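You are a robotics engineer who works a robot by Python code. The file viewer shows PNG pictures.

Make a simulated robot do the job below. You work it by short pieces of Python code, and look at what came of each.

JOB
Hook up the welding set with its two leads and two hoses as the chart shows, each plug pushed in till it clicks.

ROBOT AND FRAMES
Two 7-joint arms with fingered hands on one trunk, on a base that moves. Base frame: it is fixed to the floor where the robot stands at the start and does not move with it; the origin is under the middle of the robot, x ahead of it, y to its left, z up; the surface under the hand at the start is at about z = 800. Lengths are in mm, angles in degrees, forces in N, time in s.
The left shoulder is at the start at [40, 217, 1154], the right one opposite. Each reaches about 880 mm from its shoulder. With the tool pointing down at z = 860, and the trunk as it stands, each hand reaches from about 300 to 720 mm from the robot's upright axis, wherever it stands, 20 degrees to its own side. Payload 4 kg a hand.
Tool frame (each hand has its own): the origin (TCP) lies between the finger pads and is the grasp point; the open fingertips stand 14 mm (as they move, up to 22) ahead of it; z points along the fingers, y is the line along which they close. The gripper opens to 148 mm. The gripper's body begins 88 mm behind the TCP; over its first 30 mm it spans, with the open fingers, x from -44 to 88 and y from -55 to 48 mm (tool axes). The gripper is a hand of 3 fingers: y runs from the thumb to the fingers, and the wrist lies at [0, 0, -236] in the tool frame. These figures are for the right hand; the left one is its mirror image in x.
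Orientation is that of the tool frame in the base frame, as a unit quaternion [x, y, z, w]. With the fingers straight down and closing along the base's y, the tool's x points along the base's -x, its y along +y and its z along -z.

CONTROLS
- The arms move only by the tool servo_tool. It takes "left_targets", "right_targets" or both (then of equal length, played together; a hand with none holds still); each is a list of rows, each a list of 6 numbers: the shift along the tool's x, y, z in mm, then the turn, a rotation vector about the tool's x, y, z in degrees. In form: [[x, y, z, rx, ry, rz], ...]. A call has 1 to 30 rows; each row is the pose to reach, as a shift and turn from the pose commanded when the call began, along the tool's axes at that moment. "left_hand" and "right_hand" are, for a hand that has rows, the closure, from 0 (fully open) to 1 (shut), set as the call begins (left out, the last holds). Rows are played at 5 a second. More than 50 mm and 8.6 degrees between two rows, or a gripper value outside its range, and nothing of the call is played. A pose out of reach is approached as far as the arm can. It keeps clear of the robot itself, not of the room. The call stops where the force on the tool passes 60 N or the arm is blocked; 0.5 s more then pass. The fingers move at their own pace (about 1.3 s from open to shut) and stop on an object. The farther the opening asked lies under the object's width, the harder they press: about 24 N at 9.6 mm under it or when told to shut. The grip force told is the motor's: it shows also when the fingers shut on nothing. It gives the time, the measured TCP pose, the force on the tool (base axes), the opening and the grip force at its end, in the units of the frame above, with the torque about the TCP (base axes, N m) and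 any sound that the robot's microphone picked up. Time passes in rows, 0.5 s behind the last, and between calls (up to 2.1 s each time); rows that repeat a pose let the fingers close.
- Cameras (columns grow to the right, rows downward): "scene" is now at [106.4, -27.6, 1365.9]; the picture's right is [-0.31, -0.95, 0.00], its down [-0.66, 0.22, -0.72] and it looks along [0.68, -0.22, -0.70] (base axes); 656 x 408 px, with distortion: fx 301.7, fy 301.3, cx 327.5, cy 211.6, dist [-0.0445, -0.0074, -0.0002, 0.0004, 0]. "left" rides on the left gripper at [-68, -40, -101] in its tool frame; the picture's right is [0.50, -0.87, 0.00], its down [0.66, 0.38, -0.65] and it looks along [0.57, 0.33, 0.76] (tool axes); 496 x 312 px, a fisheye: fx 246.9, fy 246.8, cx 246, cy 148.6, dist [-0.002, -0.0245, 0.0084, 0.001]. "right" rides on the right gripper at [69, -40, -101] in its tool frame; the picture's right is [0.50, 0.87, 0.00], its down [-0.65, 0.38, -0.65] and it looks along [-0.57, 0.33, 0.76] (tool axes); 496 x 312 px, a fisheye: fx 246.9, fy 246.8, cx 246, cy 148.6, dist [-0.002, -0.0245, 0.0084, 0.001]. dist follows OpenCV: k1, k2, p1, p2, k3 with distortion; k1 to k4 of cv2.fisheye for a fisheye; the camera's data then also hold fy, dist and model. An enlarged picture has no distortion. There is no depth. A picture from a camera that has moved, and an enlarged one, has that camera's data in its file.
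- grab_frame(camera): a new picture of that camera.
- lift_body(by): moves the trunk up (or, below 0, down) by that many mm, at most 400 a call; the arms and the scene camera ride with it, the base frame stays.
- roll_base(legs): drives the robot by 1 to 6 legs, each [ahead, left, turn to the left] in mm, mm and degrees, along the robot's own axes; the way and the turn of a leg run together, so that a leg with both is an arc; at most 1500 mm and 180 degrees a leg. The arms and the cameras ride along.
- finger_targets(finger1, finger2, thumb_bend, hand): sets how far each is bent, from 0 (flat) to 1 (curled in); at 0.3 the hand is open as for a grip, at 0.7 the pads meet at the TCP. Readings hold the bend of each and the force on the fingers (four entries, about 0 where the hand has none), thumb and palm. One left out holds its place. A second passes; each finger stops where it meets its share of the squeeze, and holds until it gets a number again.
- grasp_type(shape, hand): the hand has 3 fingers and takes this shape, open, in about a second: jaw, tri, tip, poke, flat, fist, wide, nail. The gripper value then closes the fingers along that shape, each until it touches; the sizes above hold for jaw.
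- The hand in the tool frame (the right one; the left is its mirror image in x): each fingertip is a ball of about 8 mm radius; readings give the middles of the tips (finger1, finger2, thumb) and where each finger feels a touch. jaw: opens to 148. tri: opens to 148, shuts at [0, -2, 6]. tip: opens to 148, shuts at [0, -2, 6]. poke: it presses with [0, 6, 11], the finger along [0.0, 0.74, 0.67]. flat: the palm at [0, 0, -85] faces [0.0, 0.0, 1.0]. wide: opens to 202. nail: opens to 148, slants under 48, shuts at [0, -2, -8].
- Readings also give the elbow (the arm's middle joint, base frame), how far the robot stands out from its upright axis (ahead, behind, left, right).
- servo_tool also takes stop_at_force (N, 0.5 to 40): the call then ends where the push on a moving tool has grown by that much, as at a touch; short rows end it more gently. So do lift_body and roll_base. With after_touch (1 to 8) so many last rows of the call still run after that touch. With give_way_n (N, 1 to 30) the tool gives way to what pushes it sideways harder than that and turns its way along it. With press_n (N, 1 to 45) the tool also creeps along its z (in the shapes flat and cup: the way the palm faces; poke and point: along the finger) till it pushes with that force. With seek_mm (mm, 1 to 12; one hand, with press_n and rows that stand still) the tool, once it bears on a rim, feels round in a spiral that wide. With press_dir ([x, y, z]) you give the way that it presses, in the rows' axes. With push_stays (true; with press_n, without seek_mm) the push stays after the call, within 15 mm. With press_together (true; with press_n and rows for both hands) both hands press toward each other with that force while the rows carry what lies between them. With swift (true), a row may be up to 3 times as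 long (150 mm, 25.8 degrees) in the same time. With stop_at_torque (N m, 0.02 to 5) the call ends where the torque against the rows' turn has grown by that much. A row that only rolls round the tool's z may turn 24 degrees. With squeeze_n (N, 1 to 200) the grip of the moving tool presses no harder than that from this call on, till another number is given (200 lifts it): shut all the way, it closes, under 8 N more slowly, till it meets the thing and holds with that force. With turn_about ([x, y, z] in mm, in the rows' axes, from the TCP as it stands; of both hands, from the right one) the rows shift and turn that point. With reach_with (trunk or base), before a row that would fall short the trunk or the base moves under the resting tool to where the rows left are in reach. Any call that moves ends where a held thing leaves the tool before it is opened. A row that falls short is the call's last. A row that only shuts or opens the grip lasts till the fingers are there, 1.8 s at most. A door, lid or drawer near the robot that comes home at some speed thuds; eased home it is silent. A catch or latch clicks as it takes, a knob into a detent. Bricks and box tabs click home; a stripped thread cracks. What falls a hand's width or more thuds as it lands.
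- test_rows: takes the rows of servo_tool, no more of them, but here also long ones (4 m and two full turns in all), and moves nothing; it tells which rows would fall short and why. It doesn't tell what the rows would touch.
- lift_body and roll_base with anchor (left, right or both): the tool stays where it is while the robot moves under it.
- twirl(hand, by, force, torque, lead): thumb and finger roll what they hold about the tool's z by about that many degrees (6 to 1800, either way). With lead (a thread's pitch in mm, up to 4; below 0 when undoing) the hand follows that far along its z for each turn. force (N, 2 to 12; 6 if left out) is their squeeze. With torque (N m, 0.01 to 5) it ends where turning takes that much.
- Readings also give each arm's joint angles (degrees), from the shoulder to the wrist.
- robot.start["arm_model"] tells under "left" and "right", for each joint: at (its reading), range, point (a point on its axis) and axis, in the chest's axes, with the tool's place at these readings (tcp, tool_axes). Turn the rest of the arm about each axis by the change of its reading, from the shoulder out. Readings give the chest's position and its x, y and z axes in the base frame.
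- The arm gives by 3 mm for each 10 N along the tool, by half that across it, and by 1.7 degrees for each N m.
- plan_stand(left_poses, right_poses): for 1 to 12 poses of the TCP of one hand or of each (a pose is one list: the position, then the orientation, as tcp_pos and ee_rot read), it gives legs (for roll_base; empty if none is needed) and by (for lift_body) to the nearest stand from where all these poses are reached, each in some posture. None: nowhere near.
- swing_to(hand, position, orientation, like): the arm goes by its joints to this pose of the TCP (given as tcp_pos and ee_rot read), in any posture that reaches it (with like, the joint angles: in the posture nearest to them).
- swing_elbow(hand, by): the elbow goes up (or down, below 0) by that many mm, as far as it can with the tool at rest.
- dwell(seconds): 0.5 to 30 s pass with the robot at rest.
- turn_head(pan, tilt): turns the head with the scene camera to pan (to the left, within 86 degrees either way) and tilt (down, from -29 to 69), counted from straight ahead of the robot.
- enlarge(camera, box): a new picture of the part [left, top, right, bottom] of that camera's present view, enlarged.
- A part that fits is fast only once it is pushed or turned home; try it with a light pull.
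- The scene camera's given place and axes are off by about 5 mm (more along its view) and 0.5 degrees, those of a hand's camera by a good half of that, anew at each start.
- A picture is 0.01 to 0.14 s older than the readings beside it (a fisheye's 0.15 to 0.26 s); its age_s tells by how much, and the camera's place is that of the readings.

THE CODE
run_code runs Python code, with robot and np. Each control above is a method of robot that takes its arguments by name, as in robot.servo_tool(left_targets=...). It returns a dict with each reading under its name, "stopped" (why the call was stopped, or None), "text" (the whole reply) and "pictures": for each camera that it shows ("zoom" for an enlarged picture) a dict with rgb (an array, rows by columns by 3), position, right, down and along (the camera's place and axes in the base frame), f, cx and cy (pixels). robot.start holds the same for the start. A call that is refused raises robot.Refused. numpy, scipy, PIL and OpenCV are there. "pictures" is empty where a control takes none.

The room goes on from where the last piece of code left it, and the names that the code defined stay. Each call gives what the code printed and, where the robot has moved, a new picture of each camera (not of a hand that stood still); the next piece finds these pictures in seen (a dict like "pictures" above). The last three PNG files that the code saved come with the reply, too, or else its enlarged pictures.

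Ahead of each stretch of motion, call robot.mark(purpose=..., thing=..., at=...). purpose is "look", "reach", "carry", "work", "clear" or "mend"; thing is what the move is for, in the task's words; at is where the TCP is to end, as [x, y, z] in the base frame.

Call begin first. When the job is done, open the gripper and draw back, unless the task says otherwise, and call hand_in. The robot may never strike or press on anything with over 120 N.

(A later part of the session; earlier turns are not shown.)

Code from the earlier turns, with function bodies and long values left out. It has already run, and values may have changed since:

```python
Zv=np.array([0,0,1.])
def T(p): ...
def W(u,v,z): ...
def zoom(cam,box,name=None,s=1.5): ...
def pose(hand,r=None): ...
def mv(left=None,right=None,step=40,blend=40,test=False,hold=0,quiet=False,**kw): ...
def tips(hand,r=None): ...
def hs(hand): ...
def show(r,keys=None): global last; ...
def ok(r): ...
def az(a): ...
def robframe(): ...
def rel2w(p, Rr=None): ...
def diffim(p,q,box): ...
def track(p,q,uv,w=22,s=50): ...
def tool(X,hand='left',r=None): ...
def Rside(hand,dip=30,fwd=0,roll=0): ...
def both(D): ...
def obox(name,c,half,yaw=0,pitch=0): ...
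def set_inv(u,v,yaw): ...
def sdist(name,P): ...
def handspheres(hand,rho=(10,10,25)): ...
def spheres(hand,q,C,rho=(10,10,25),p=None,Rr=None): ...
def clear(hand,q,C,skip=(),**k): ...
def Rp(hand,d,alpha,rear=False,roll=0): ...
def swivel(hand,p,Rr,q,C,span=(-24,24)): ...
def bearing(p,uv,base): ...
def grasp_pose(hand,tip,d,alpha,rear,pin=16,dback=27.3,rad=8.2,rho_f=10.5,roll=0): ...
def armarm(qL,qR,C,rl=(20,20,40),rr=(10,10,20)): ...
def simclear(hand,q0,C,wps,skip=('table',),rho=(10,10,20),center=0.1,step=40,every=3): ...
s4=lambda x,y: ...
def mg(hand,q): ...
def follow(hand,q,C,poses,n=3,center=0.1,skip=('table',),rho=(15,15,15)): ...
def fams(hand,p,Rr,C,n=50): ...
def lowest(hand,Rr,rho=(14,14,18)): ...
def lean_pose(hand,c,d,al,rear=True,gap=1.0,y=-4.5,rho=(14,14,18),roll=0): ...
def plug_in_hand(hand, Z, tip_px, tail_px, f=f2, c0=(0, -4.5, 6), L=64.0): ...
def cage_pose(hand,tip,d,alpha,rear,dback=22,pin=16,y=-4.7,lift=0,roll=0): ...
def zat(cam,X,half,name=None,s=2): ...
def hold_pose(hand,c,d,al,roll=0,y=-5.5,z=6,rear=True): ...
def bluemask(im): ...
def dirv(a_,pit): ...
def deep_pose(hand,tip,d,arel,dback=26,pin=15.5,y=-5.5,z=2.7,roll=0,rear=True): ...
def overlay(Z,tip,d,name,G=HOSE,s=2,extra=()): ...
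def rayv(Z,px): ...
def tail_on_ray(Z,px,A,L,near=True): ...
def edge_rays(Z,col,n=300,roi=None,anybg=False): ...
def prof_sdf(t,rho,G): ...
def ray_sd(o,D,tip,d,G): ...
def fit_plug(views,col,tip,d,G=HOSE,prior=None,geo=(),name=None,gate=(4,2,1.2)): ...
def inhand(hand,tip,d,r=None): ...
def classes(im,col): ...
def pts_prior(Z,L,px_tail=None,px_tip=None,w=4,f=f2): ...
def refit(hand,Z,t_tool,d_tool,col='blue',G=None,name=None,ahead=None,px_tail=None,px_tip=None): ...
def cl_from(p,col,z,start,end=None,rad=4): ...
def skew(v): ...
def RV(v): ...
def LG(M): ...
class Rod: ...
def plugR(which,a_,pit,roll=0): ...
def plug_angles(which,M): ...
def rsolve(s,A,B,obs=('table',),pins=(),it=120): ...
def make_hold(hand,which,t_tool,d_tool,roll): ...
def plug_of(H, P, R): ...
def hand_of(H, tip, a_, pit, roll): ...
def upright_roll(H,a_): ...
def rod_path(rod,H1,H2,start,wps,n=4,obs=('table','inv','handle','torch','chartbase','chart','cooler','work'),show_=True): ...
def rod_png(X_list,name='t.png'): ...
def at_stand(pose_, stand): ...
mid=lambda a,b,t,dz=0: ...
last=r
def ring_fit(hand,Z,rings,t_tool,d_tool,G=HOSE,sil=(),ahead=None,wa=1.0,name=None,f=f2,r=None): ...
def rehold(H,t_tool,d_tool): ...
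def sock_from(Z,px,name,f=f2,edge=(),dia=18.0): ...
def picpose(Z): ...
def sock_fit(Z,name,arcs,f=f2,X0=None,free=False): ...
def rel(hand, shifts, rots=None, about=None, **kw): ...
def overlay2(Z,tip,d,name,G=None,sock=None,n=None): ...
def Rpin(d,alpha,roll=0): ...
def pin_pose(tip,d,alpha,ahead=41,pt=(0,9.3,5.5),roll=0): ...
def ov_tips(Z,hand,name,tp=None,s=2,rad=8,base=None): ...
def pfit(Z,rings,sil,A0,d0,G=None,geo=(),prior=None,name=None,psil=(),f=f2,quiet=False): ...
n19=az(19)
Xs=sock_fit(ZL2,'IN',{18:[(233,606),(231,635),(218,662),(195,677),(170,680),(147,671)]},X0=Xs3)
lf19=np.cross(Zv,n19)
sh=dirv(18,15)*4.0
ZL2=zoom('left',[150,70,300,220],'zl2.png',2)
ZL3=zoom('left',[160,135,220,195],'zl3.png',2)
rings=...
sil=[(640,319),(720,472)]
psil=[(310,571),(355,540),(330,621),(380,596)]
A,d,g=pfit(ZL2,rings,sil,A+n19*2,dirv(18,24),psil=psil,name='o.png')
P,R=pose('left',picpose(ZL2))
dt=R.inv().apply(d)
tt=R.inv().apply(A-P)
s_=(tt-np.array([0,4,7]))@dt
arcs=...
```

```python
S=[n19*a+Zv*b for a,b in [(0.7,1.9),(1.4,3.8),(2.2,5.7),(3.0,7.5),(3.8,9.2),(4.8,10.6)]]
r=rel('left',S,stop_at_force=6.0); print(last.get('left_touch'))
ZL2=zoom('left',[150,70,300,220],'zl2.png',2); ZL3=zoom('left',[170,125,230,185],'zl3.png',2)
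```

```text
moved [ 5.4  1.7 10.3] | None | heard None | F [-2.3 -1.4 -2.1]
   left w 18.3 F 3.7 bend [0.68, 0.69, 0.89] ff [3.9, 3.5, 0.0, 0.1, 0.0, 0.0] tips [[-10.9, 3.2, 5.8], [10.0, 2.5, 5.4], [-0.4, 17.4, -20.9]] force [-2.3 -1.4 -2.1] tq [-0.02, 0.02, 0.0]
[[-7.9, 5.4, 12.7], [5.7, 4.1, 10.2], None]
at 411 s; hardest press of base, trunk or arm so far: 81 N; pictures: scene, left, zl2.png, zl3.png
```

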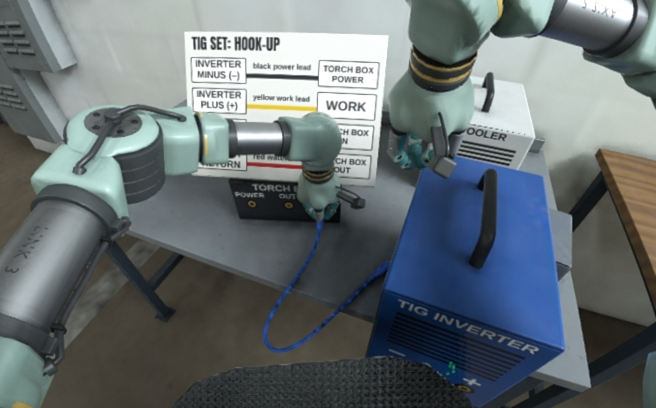

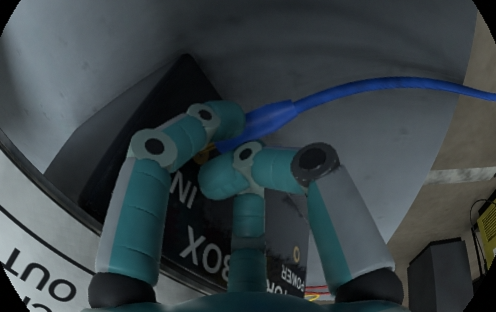

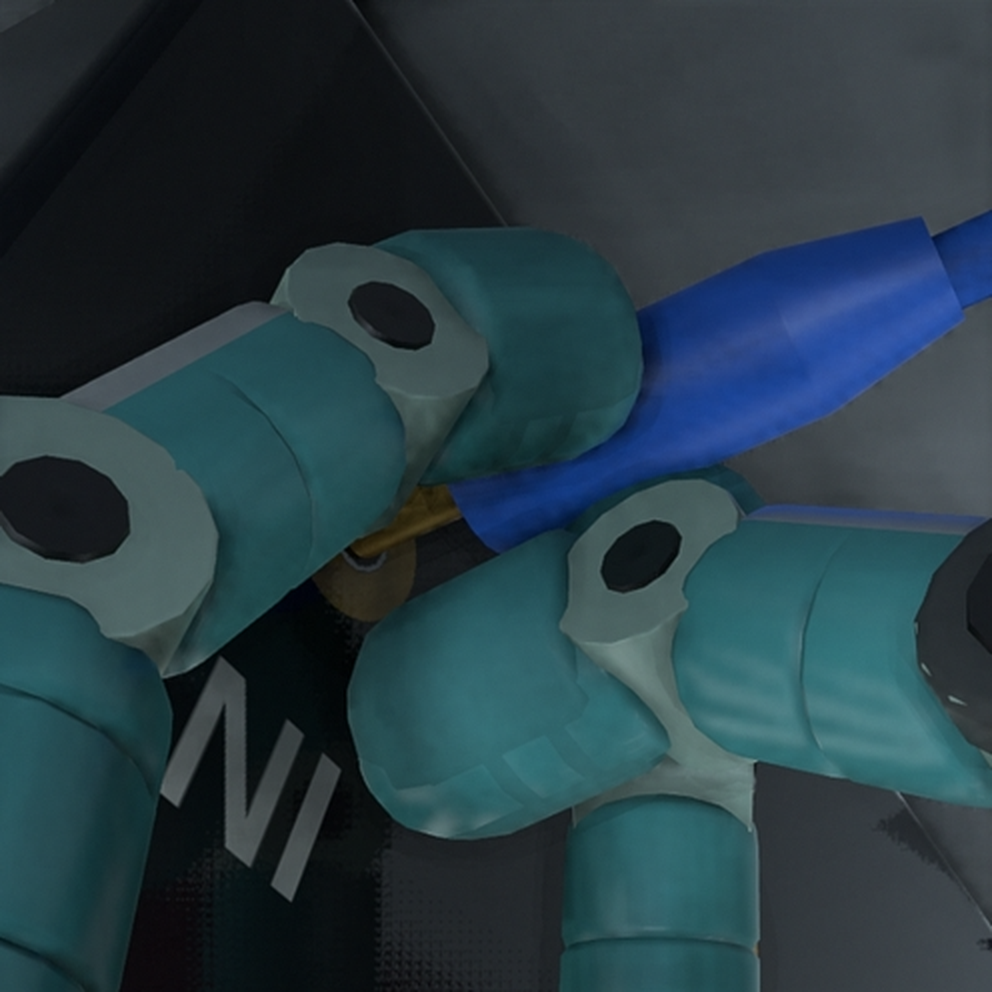

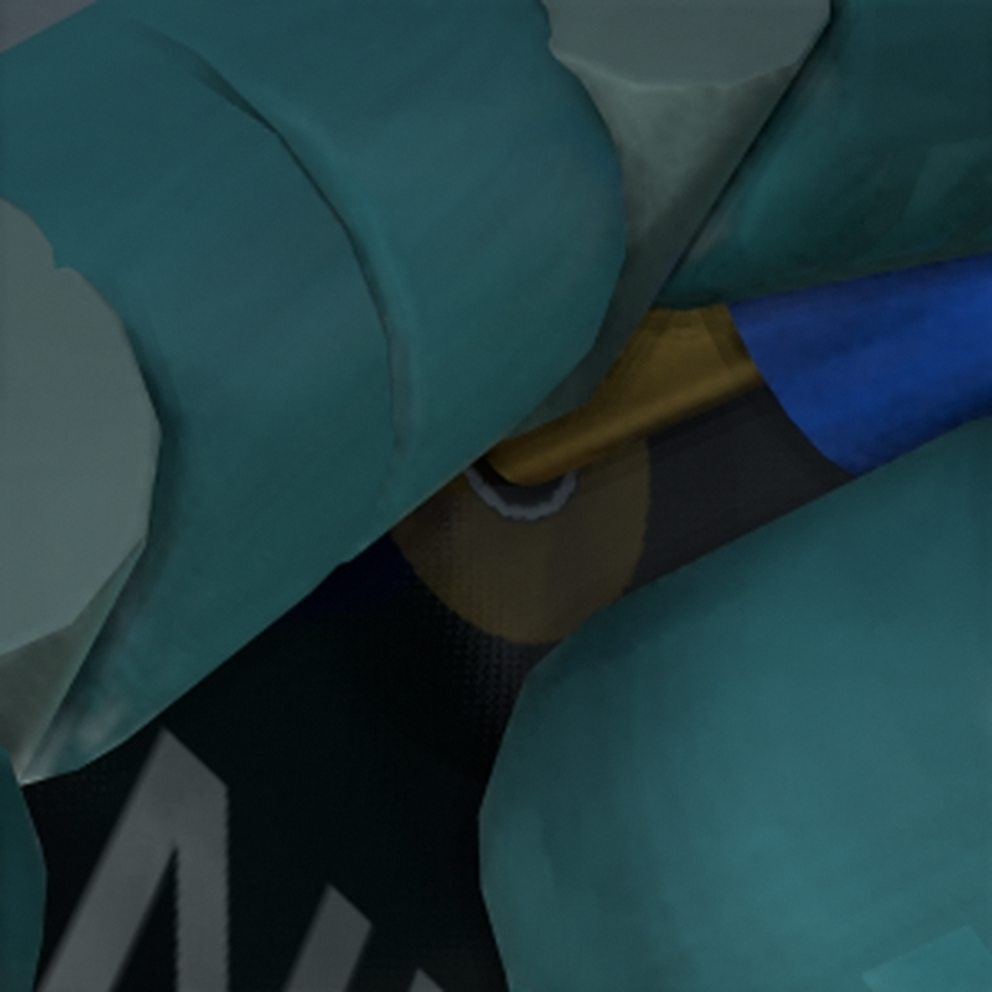

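```python
rings={'tail':[(922,218),(933,245),(948,283),(963,316)],'face':[(452,486),(468,520),(498,552)],'cone':[(768,253),(835,412)]}
sil=[(650,305),(710,278),(600,502),(720,461),(780,436)]; psil=[(390,547),(430,529),(455,517)]
A,d,g=pfit(ZL2,rings,sil,A,dirv(19,8),psil=psil,name='o.png')
P,R=pose('left',picpose(ZL2)); dt=R.inv().apply(d); tt=R.inv().apply(A-P); s_=(tt-np.array([0,3,6]))@dt; print(tt,dt*100,s_,tt-dt*s_)
arcs={18:[(393,540),(430,595),(480,632),(530,644),(628,595),(648,530),(648,450)],8.4:[(466,472),(490,508),(525,521),(560,510),(578,478)]}
for free in (False,True):
    Xq=sock_fit(ZL3,'IN',arcs,X0=W(495,-90,859.5),free=free); e=A-Xq; print('tip-sock: along %.1f left %.1f up %.1f'%(e@n19,e@lf19,e[2]))
```

```text
pfit rms 0.28 tip [495.  -90.5 860.9] az 16.9 pitch 15.0 {}
[-1.1 33.1  9.1] [-6.2 99.6 -5.9] 29.83235103109658 [ 0.8  3.3 10.9]
socket [494.6 -88.9 859.3] rms 0.23
tip-sock: along -0.1 left -1.6 up 1.6
socket [493.  -91.6 861.6] rms 0.22
tip-sock: along 2.3 left 0.4 up -0.6
at 411 s; hardest press of base, trunk or arm so far: 81 N; pictures: o.png
```

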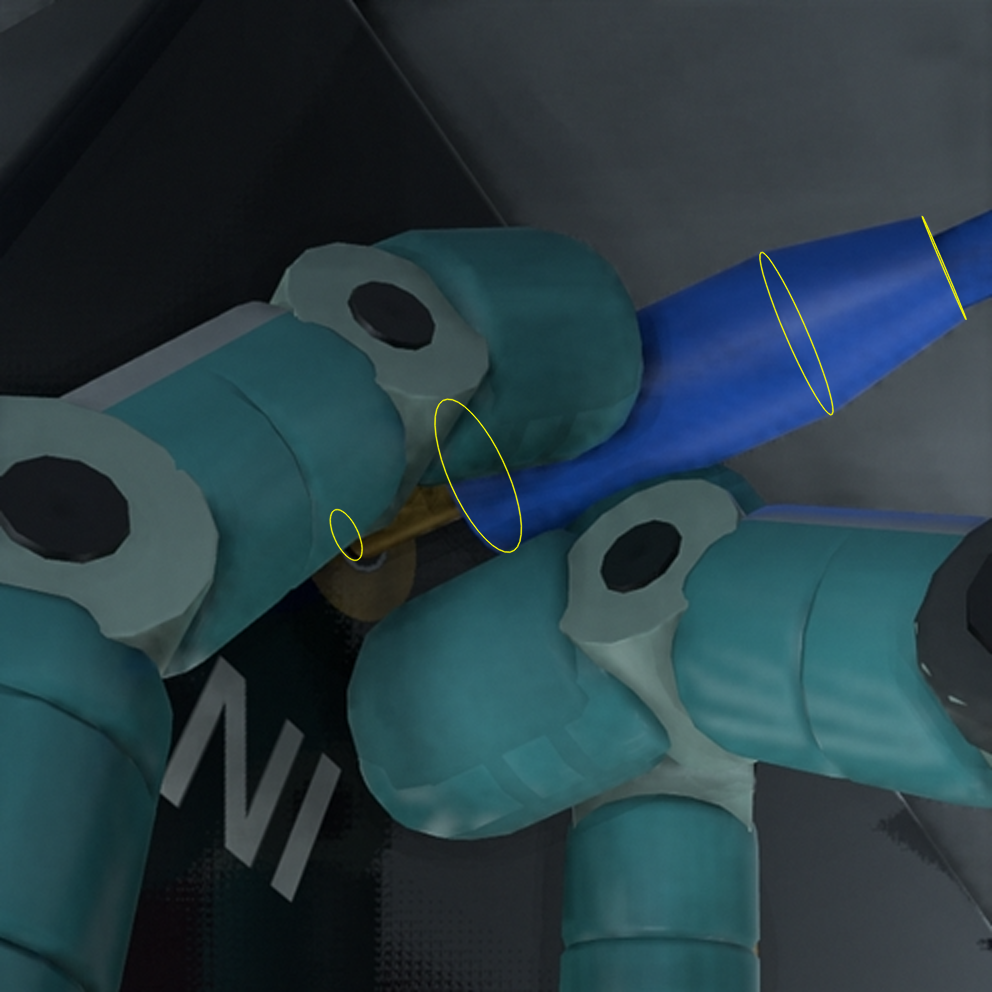

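```python
P,R=pose('left'); pv=P+R.apply([0.8,3.3,10.9]); print(T(pv))
R2=Rpin(az(17),20); pv2=W(436,-113,811.5); P2=pv2-R2.apply([0.8,3.3,10.9])
robot.mark(purpose='mend',thing='blue water hose',at=[float(x) for x in P2])
r=mv(left=[(P-n19*5-Zv*3,R),(P-n19*16-Zv*14,Rpin(az(19),15)),(P2,R2)],step=9,blend=8,quiet=True); print(r['stopped']); hs('left'); print(last.get('left_touch'))
r=robot.finger_targets(finger1=0.62,finger2=0.62,hand='left'); show(r); hs('left')
print([T(t) for t in tips('left')])
ZL2=zoom('left',[175,80,305,190],'zl2.png',2)
```

```text
[465.2 -99.4 853.7]
left at [ 428.6 -116.4  820.3] err [-1.1 -0.6 -0.3] deg 0.6 elbow [ 174.5   43.9 1154.2] q [91.7, 7.4, -113.3, 89.0, 90.8, -73.0, 101.2]
None
   left w 18.3 F 3.9 bend [0.67, 0.68, 0.87] ff [4.5, 4.3, 0.0, 0.0, 0.0, 0.1] tips [[-12.5, 3.6, 7.4], [10.4, 4.6, 5.4], [-0.4, 17.4, -20.9]] force [ 0.9 -0.6  0.8] tq [-0.01, -0.01, -0.02]
[[-8.9, 6.1, 14.4], [5.5, 6.3, 11.2], None]
t 414.1 stopped: None | base [ -80. -346.] 27.3 | L [ 428.6 -116.5  820.2] F [ 0.4 -0.3  0. ] | R [ 398.9 -282.4 1111.8] F [ 0.2 -0.3  0.4]
   left w 15.8 F 0.0 bend [0.62, 0.62, 0.9] ff [0.0, 0.0, 0.0, 0.0, 0.1, 0.1] tips [[-20.3, 11.1, 5.9], [20.2, 11.4, 6.2], [-0.3, 16.9, -17.2]] force [ 0.4 -0.3  0. ] tq [0.02, 0.0, 0.0]
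[array([ 446.6, -132.1,  818.4]), array([434.7, -93.4, 818.3]), array([ 438.2, -113.8,  842.1])]
at 414 s; hardest press of base, trunk or arm so far: 81 N; pictures: scene, left, zl2.png
```

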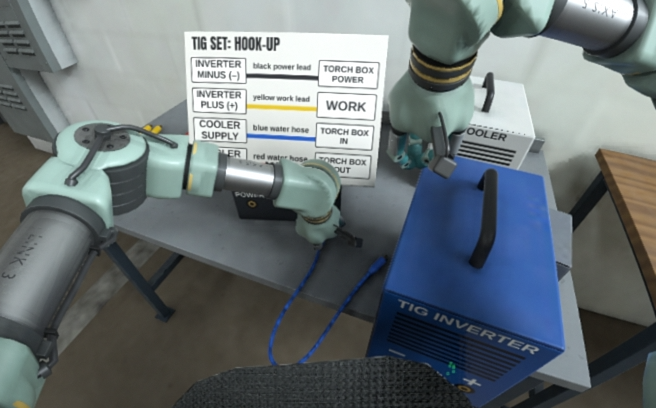

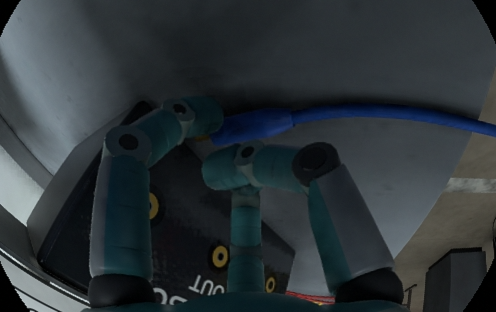

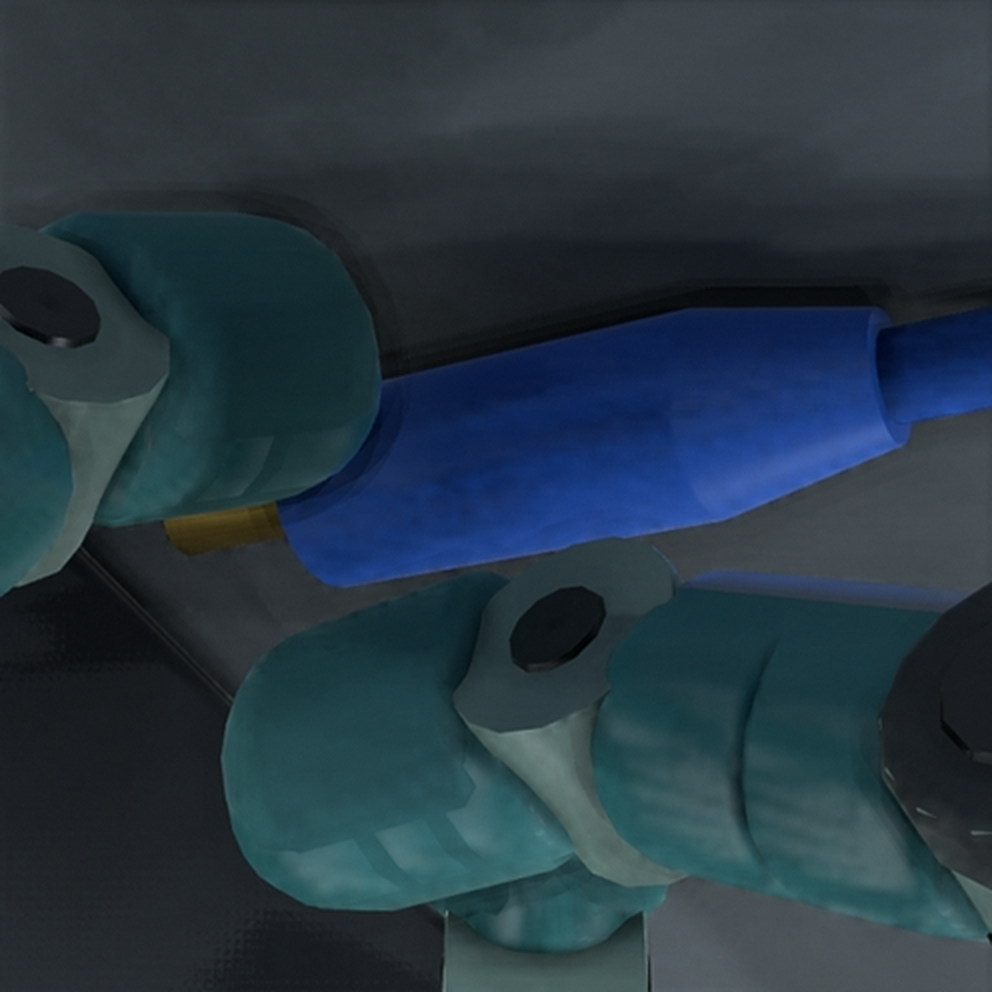

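```python
rings={'tail':[(872,308),(866,335),(871,385),(884,425),(900,445)],'face':[(277,502),(288,540),(308,570),(332,586)],'cone':[(686,308),(725,520)],'tip':[(165,520),(172,542),(188,555)]}
sil=[(400,376),(500,353),(620,323),(400,576),(500,558),(680,527)]; psil=[(220,550),(270,541)]
P,R=pose('left',picpose(ZL2))
A,d,g=pfit(ZL2,rings,sil,W(464,-106,812),dirv(12,4),psil=psil,name='o.png')
cA=A-d*(g['pin']+27); print(R.inv().apply(cA-P),T(cA),T(P),R.inv().apply(d)*100)
```

```text
pfit rms 0.08 tip [ 468.4 -109.1  813.6] az 10.8 pitch 7.0 {}
[ 1.2 -6.9 10.2] [ 427.2 -116.9  808.4] [ 430.5 -117.2  820.3] [-11.6  96.9  21.8]
at 414 s; hardest press of base, trunk or arm so far: 81 N; pictures: o.png
```

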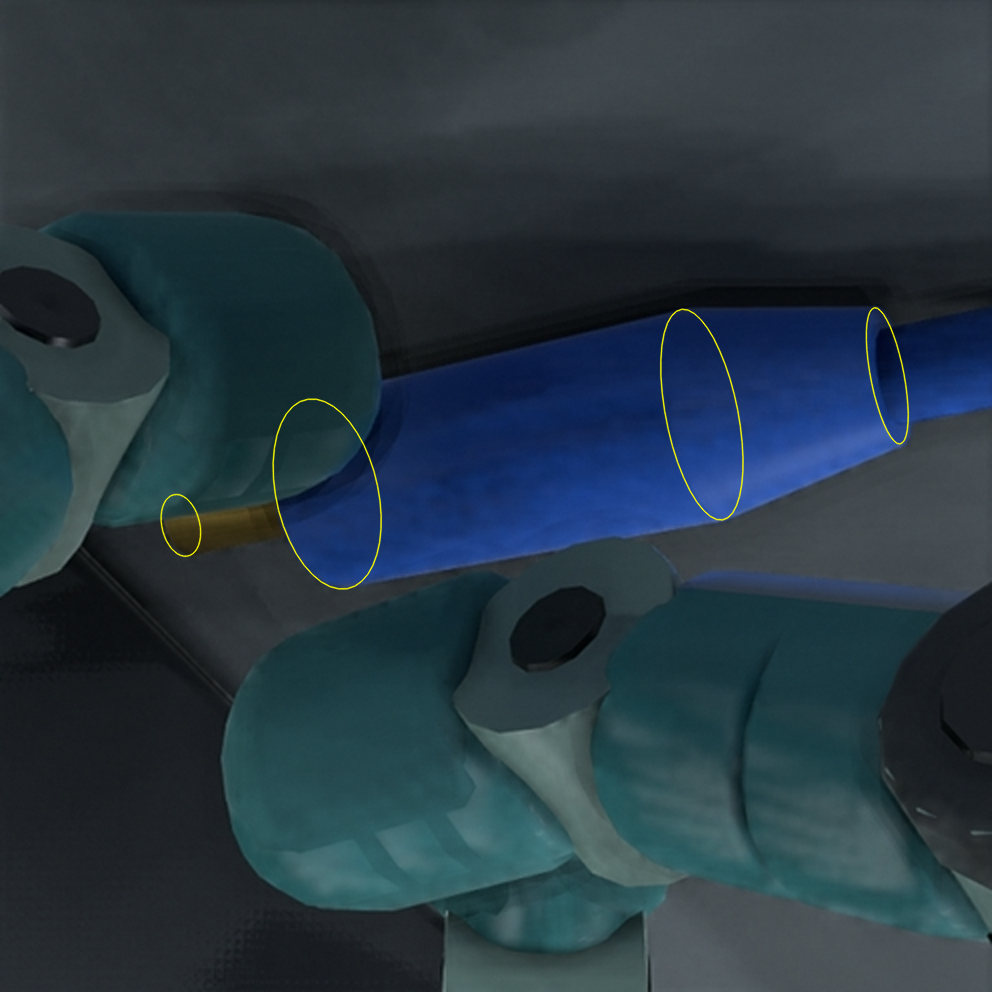

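```python
Pn,Rn=pose('left'); off=(Pn-P)*0.5
Pg,Rg=pin_pose(cA+off,az(11),12,ahead=0,pt=(0,7.5,6.6)); print(T(Pg)); Pg[2]=814.9
robot.mark(purpose='reach',thing='blue water hose',at=[float(x) for x in Pg])
ok(mv(left=[(Pg+Zv*2,Rg),(Pg,Rg)],step=8,blend=3,quiet=True,squeeze_n=27)); hs('left')
ZL2=zoom('left',[175,80,305,190],'zl2.png',2)
```

```text
[ 417.7 -118.2  813.2]
left at [ 419.6 -117.4  814.9] err [1.9 0.9 0. ] deg 0.3 elbow [ 175.   50. 1147.] q [90.6, 7.6, -111.3, 84.2, 101.7, -74.4, 85.4]
   left w 18.6 F 0.0 bend [0.62, 0.62, 0.87] ff [0.0, 0.0, 0.0, 0.0, 0.1, 0.1] tips [[-20.3, 11.1, 5.9], [20.2, 11.4, 6.2], [0.1, 17.4, -20.1]] force [-0.4 -0.   0.4] tq [0.02, 0.06, -0.03]
at 415 s; hardest press of base, trunk or arm so far: 81 N; pictures: scene, left, zl2.png
```

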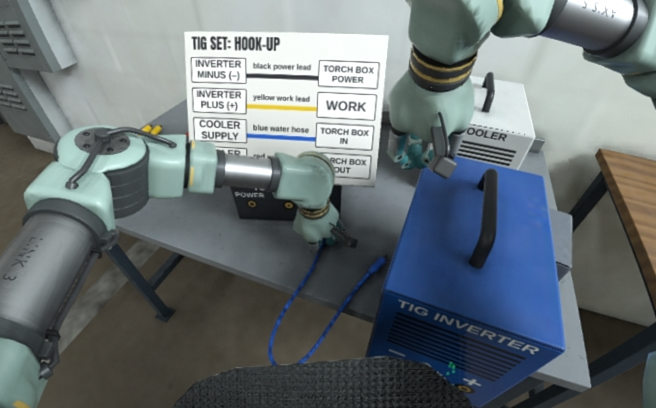

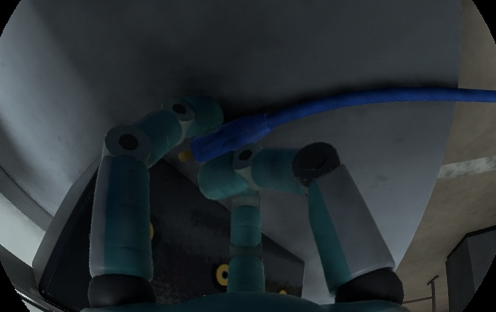

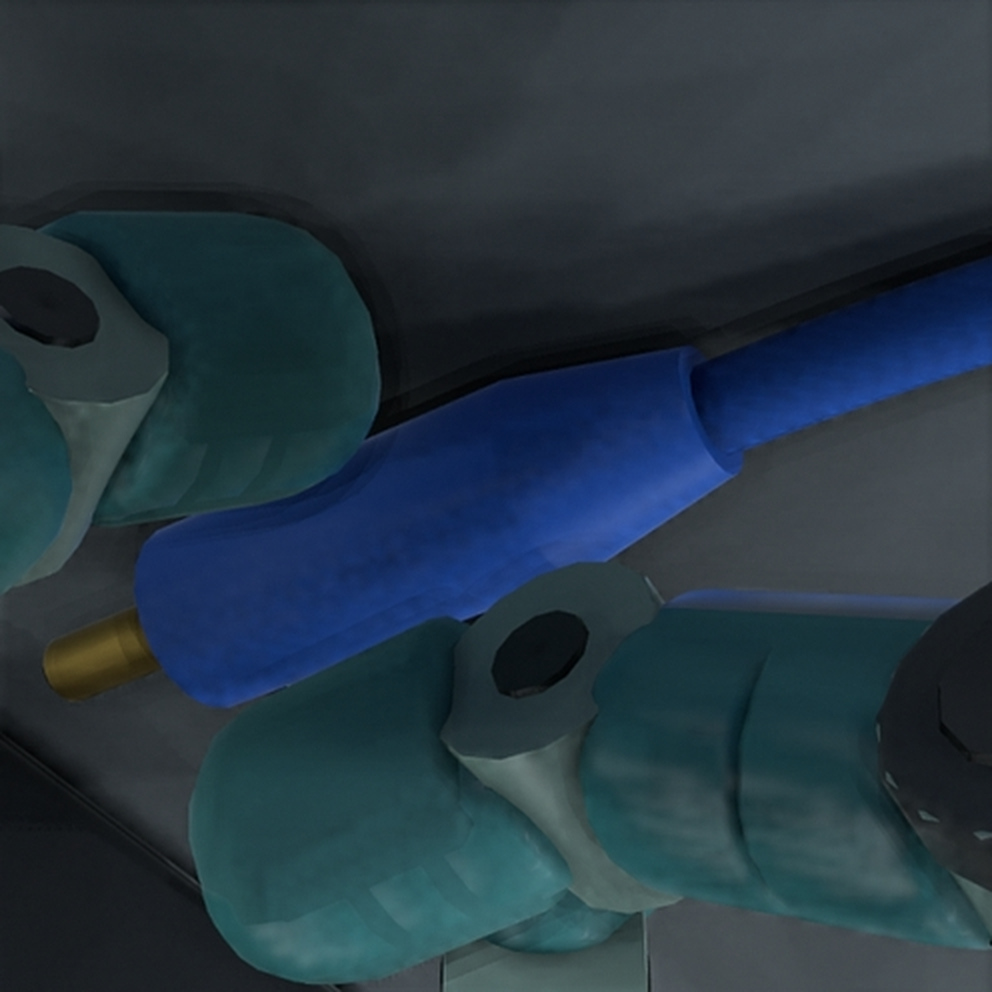

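```python
rings={'tail':[(688,347),(680,378),(690,420),(712,458),(737,475)],'face':[(155,533),(137,570),(138,620),(160,665),(195,698),(222,708)],'cone':[(502,381)],'tip':[(43,660),(52,686),(72,699)]}
sil=[(390,428),(460,398),(260,697),(370,654),(470,615)]; psil=[(80,630),(125,611),(110,687),(150,672)]
P,R=pose('left',picpose(ZL2))
A,d,g=pfit(ZL2,rings,sil,A,d,psil=psil)
cA=A-d*(g['pin']+27); print(R.inv().apply(cA-P),T(cA),T(P),R.inv().apply(d)*100)
```

```text
pfit rms 0.09 tip [ 469.2 -108.4  814.2] az 10.5 pitch 6.6 {}
[-0.1  5.9  7.6] [ 427.8 -116.   809.3] [ 420.6 -117.3  815.5] [-0.4 99.6  9.2]
at 415 s; hardest press of base, trunk or arm so far: 81 N; pictures: none, as the robot has not moved
```

```python
r=robot.finger_targets(finger1=0.80,finger2=0.80,hand='left'); show(r); hs('left'); print(last.get('left_touch'))
print([T(t) for t in tips('left')])
ZL2=zoom('left',[175,80,305,190],'zl2.png',2)
```

```text
t 416.2 stopped: None | base [ -80. -346.] 27.3 | L [ 419.1 -117.1  814.7] F [-0.3  0.4 -0.1] | R [ 398.9 -282.4 1111.8] F [ 0.2 -0.  -0.7]
   left w 12.8 F 10.8 bend [0.69, 0.69, 0.88] ff [10.4, 10.5, 0.0, 0.0, 0.0, 0.0] tips [[-12.4, 2.5, 3.3], [12.9, 2.9, 3.0], [-0.3, 17.0, -18.4]] force [-0.3  0.4 -0.1] tq [-0.03, -0.03, -0.01]
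[[-8.9, 2.3, 4.0], [8.6, 3.2, 4.3], None]
[array([ 424.5, -128.7,  812.1]), array([ 420.1, -103.8,  812.3]), array([ 431.7, -114.9,  836.2])]
at 416 s; hardest press of base, trunk or arm so far: 81 N; pictures: scene, left, zl2.png
```

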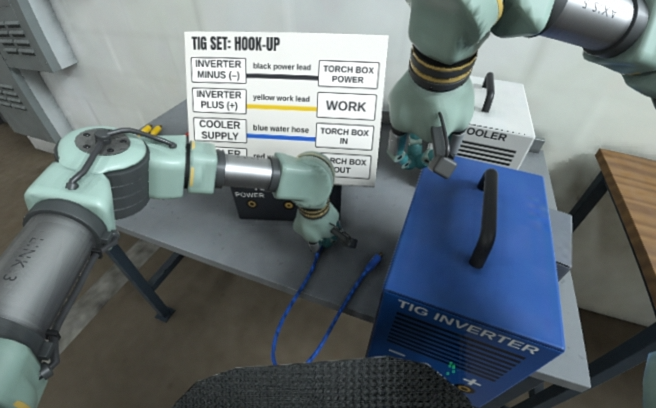

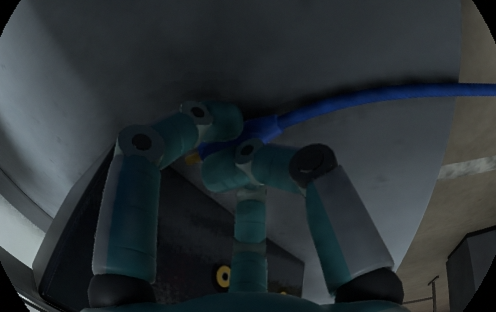

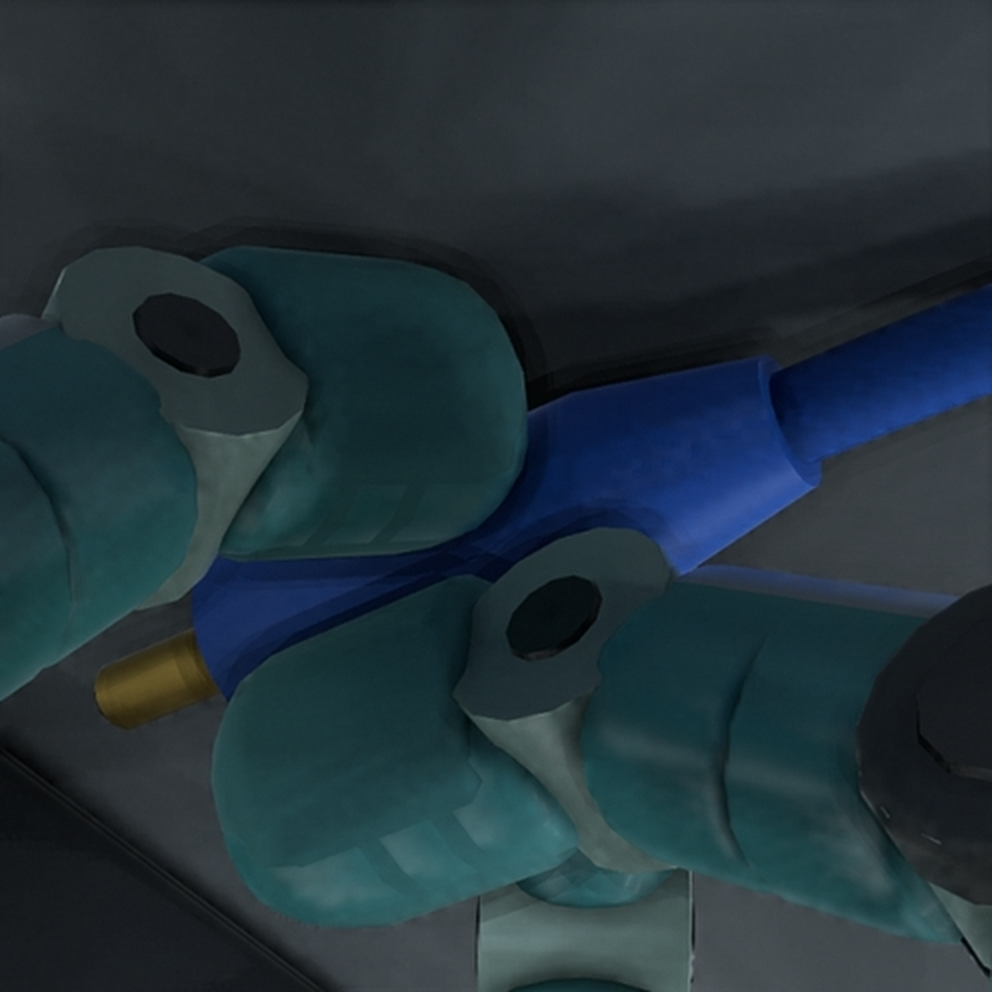

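```python
rings={'tail':[(763,360),(758,388),(768,432),(790,470),(815,489)],'face':[(200,585),(194,620),(205,662),(226,698)],'cone':[(570,395)],'tip':[(94,690),(103,716),(124,729)]}
sil=[(540,408)]; psil=[(130,658),(180,636),(165,714),(205,698)]
P,R=pose('left',picpose(ZL2))
A,d,g=pfit(ZL2,rings,sil,A,d,psil=psil)
dt=R.inv().apply(d); tt=R.inv().apply(A-P); s_=(tt-np.array([0,2.8,3.5]))@dt; pvt=tt-dt*s_; print(tt,dt*100,s_,pvt)
Xs=W(493.6,-91.3,860.5)
Pi,Ri=pin_pose(Xs-n19*9-Zv*8,az(21),12,ahead=s_,pt=pvt)
P,R=pose('left')
robot.mark(purpose='carry',thing='blue water hose',at=[float(x) for x in Pi])
r=mv(left=[(P+Zv*18,R),(Pi,Ri)],step=14,blend=20,quiet=True); print(r['stopped']); hs('left'); print(last.get('left_touch'))
ZL2=zoom('left',[150,70,300,220],'zl2.png',2); ZL3=zoom('left',[160,135,220,195],'zl3.png',2)
```

```text
pfit rms 0.14 tip [ 465.4 -107.6  815.6] az 10.5 pitch 8.1 {}
[ 2.1 43.4  7.6] [-0.3 99.8  6.7] 40.764770553183034 [2.2 2.7 4.9]
left at [ 444.6 -113.8  858.5] err [ 0.2 -1.5  1.8] deg 0.3 elbow [ 179.2   29.3 1176.1] q [94.9, 4.4, -110.6, 77.8, 109.8, -78.6, 91.3]
None
   left w 13.9 F 10.4 bend [0.69, 0.69, 0.87] ff [10.6, 10.4, 0.0, 0.1, 0.0, 0.0] tips [[-12.4, 2.5, 3.3], [13.7, 4.1, 3.3], [-0.3, 17.0, -18.4]] force [ 0.2  0.8 -1.6] tq [0.01, -0.03, -0.01]
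[[-8.2, 2.9, 3.8], [7.6, 3.6, 3.6], None]
at 418 s; hardest press of base, trunk or arm so far: 81 N; pictures: scene, left, zl2.png, zl3.png
```

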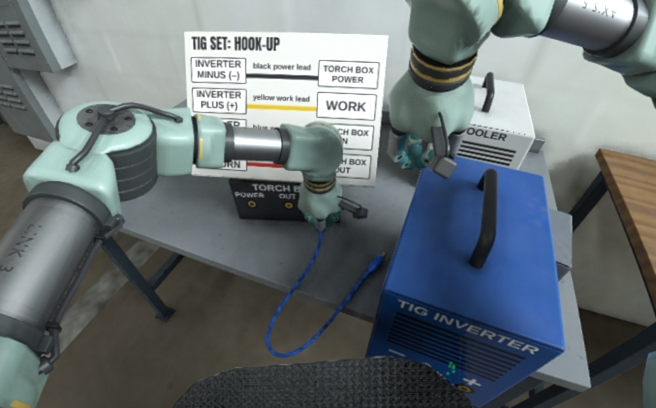

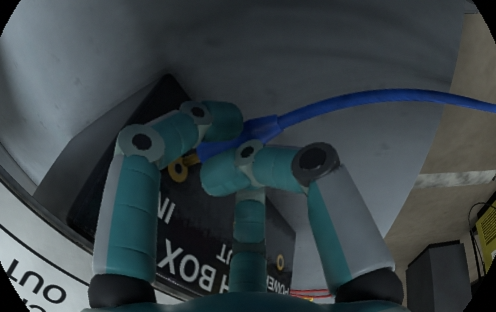

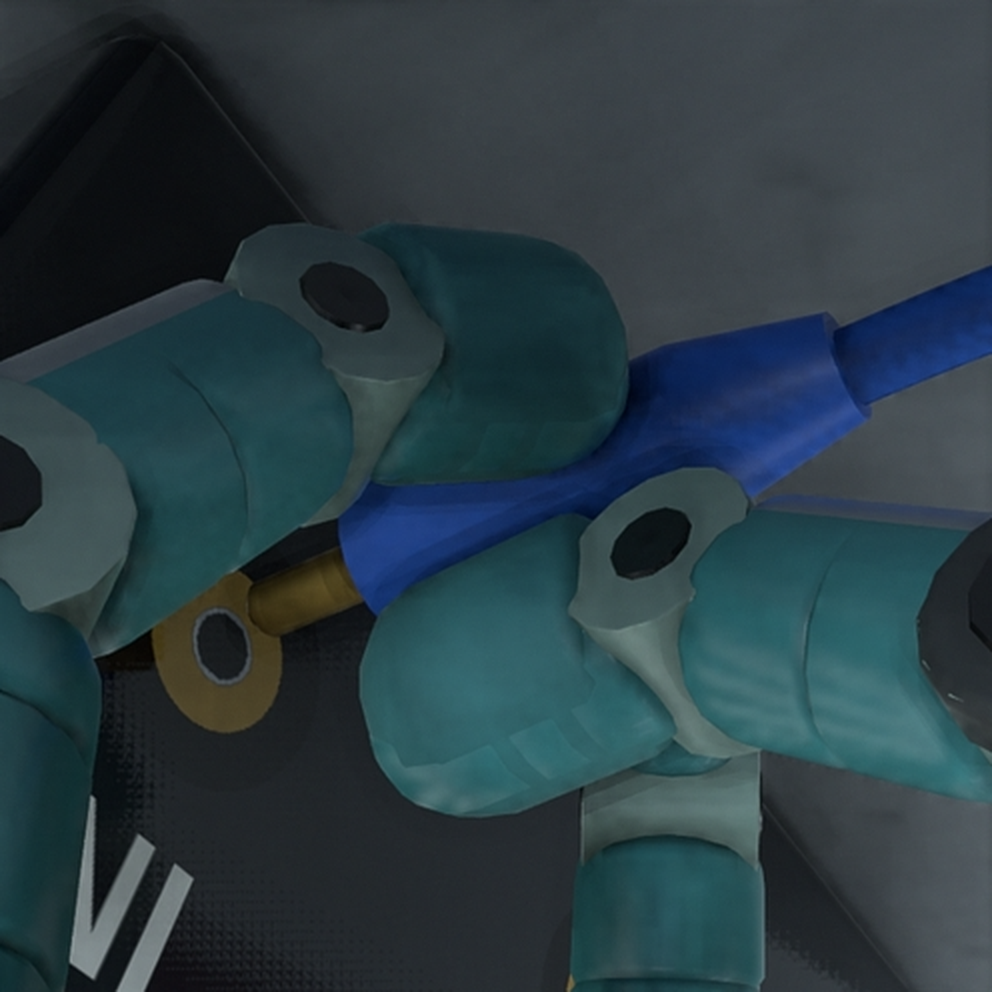

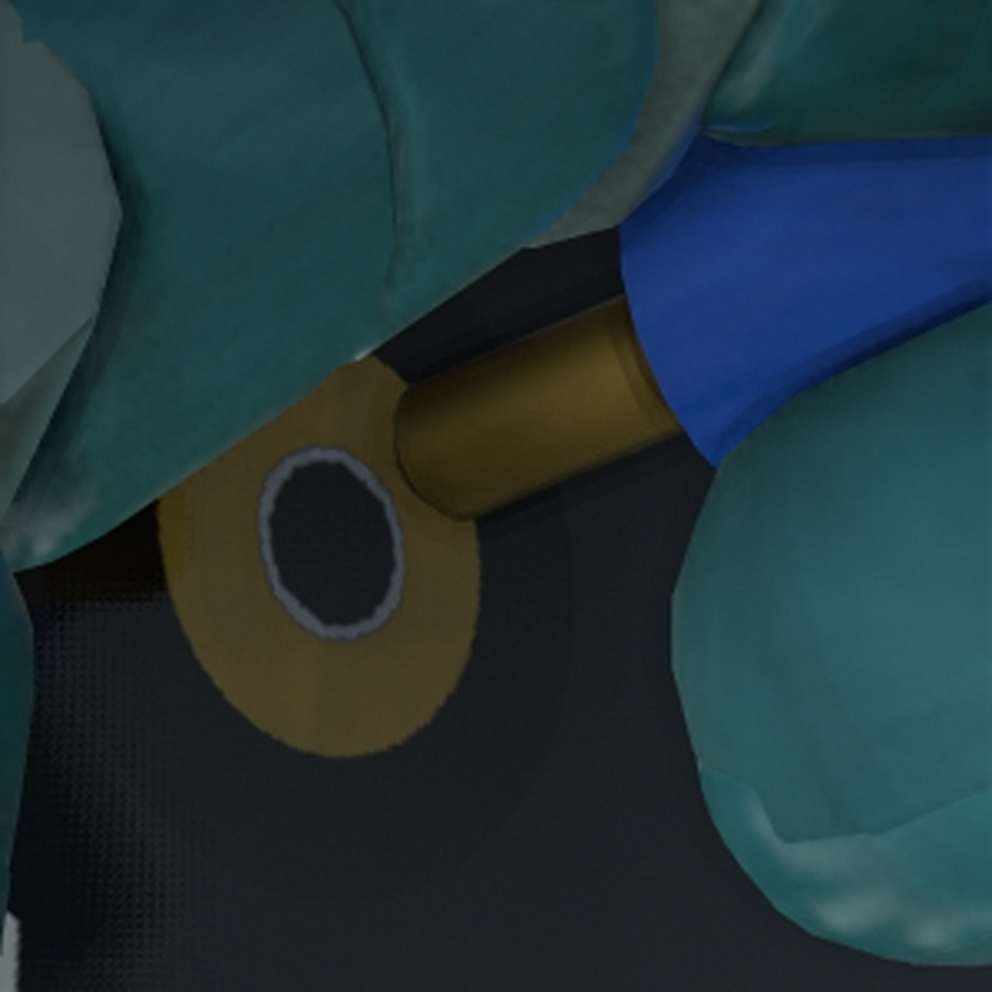

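```python
def pinch_state(hand,Z,A,d,c0=(0,2.8,3.5)):
    P,R=pose(hand,picpose(Z)); dt=R.inv().apply(d); tt=R.inv().apply(A-P); s_=(tt-np.array(c0))@dt; pvt=tt-dt*s_
    print('  in hand: tip',tt,'a_rel %.1f yaw %.1f ahead %.1f'%(np.degrees(np.arcsin(dt[2])),np.degrees(np.arcsin(dt[0])),s_),'pivot',pvt); return tt,dt,s_,pvt
rings={'tail':[(826,313),(826,345),(838,378),(855,405),(868,417)],'face':[(339,520),(343,555),(357,588),(376,613)],'cone':[(668,342)],'tip':[(249,597),(256,622),(275,636)]}
sil=[(640,355)]; psil=[(280,573),(330,551),(310,623),(350,606)]
P,R=pose('left',picpose(ZL2))
A,d,g=pfit(ZL2,rings,sil,P+R.apply(tt),R.apply(dt),psil=psil,name='o.png',prior=lambda A_,d_:[0.3*(R.inv().apply(A_-d_*40.8-P)[0]-0.8)])
tt,dt,s_,pvt=pinch_state('left',ZL2,A,d)
arcs={18:[(160,500),(170,590),(210,680),(275,740),(345,757),(410,735),(460,670),(480,580),(476,522),(405,380),(375,357)],8.4:[(259,520),(275,590),(305,627),(345,641),(385,618),(405,560),(392,500),(360,460),(320,447),(278,465)]}
for free in (False,True):
    Xq=sock_fit(ZL3,'IN',arcs,X0=Xs,free=free); e=A-Xq; print('tip-sock: along %.1f left %.1f up %.1f'%(e@n19,e@lf19,e[2]))
print(T(P),T(pose('left')[0]))
```

```text
pfit rms 0.10 tip [485.4 -98.5 861.7] az 19.1 pitch 11.3 {}
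  in hand: tip [ 0.  43.2  4.4] a_rel 0.6 yaw -1.6 ahead 40.4 pivot [1.2 2.8 4. ]
socket [493.6 -91.3 860.6] rms 0.14
tip-sock: along -10.0 left -4.1 up 1.1
socket [493.7 -91.2 860.5] rms 0.14
tip-sock: along -10.1 left -4.1 up 1.2
[ 445.1 -113.8  857.2] [ 444.6 -113.8  858.5]
at 418 s; hardest press of base, trunk or arm so far: 81 N; pictures: o.png
```

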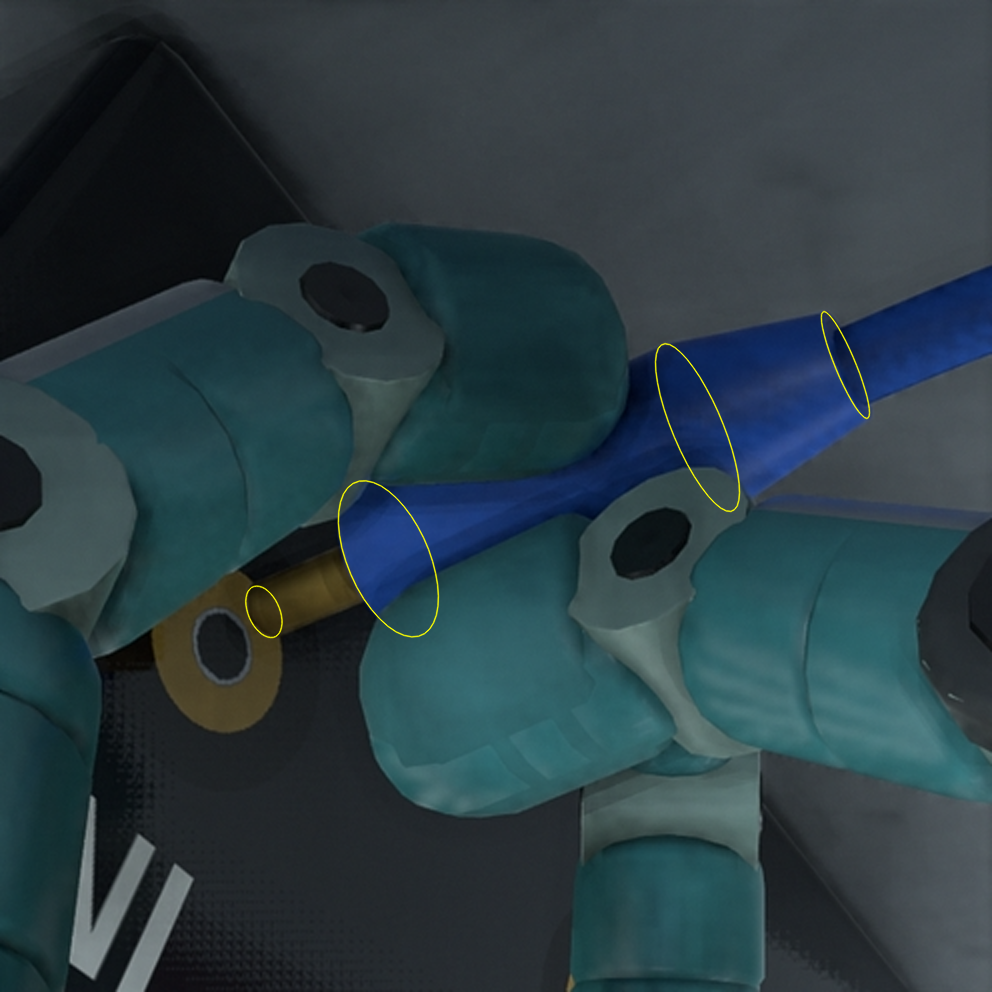

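```python
sh=n19*9.0+lf19*4.1-Zv*1.5
robot.mark(purpose='work',thing='blue water hose into TORCH BOX IN',at=[float(x) for x in pose('left')[0]+sh+n19*16+Zv*8])
r=rel('left',[n19*3.5+lf19*3-Zv*1.1,n19*7+lf19*4.1-Zv*1.5,sh],stop_at_force=3); print(last.get('left_touch'))
ZL2=zoom('left',[150,70,300,220],'zl2.png',2); ZL3=zoom('left',[160,135,220,195],'zl3.png',2)
```

```text
moved [ 5.8  6.5 -1.9] | None | heard None | F [ 0.3 -0.  -0.6]
   left w 13.9 F 9.9 bend [0.69, 0.69, 0.88] ff [10.5, 10.3, 0.1, 0.0, 0.0, 0.0] tips [[-12.4, 2.5, 3.3], [13.7, 4.1, 3.3], [-0.3, 17.0, -18.4]] force [ 0.3 -0.  -0.6] tq [0.0, -0.01, 0.0]
[[-7.2, 3.1, 4.5], [7.9, 4.4, 4.7], None]
at 419 s; hardest press of base, trunk or arm so far: 81 N; pictures: scene, left, zl2.png, zl3.png
```

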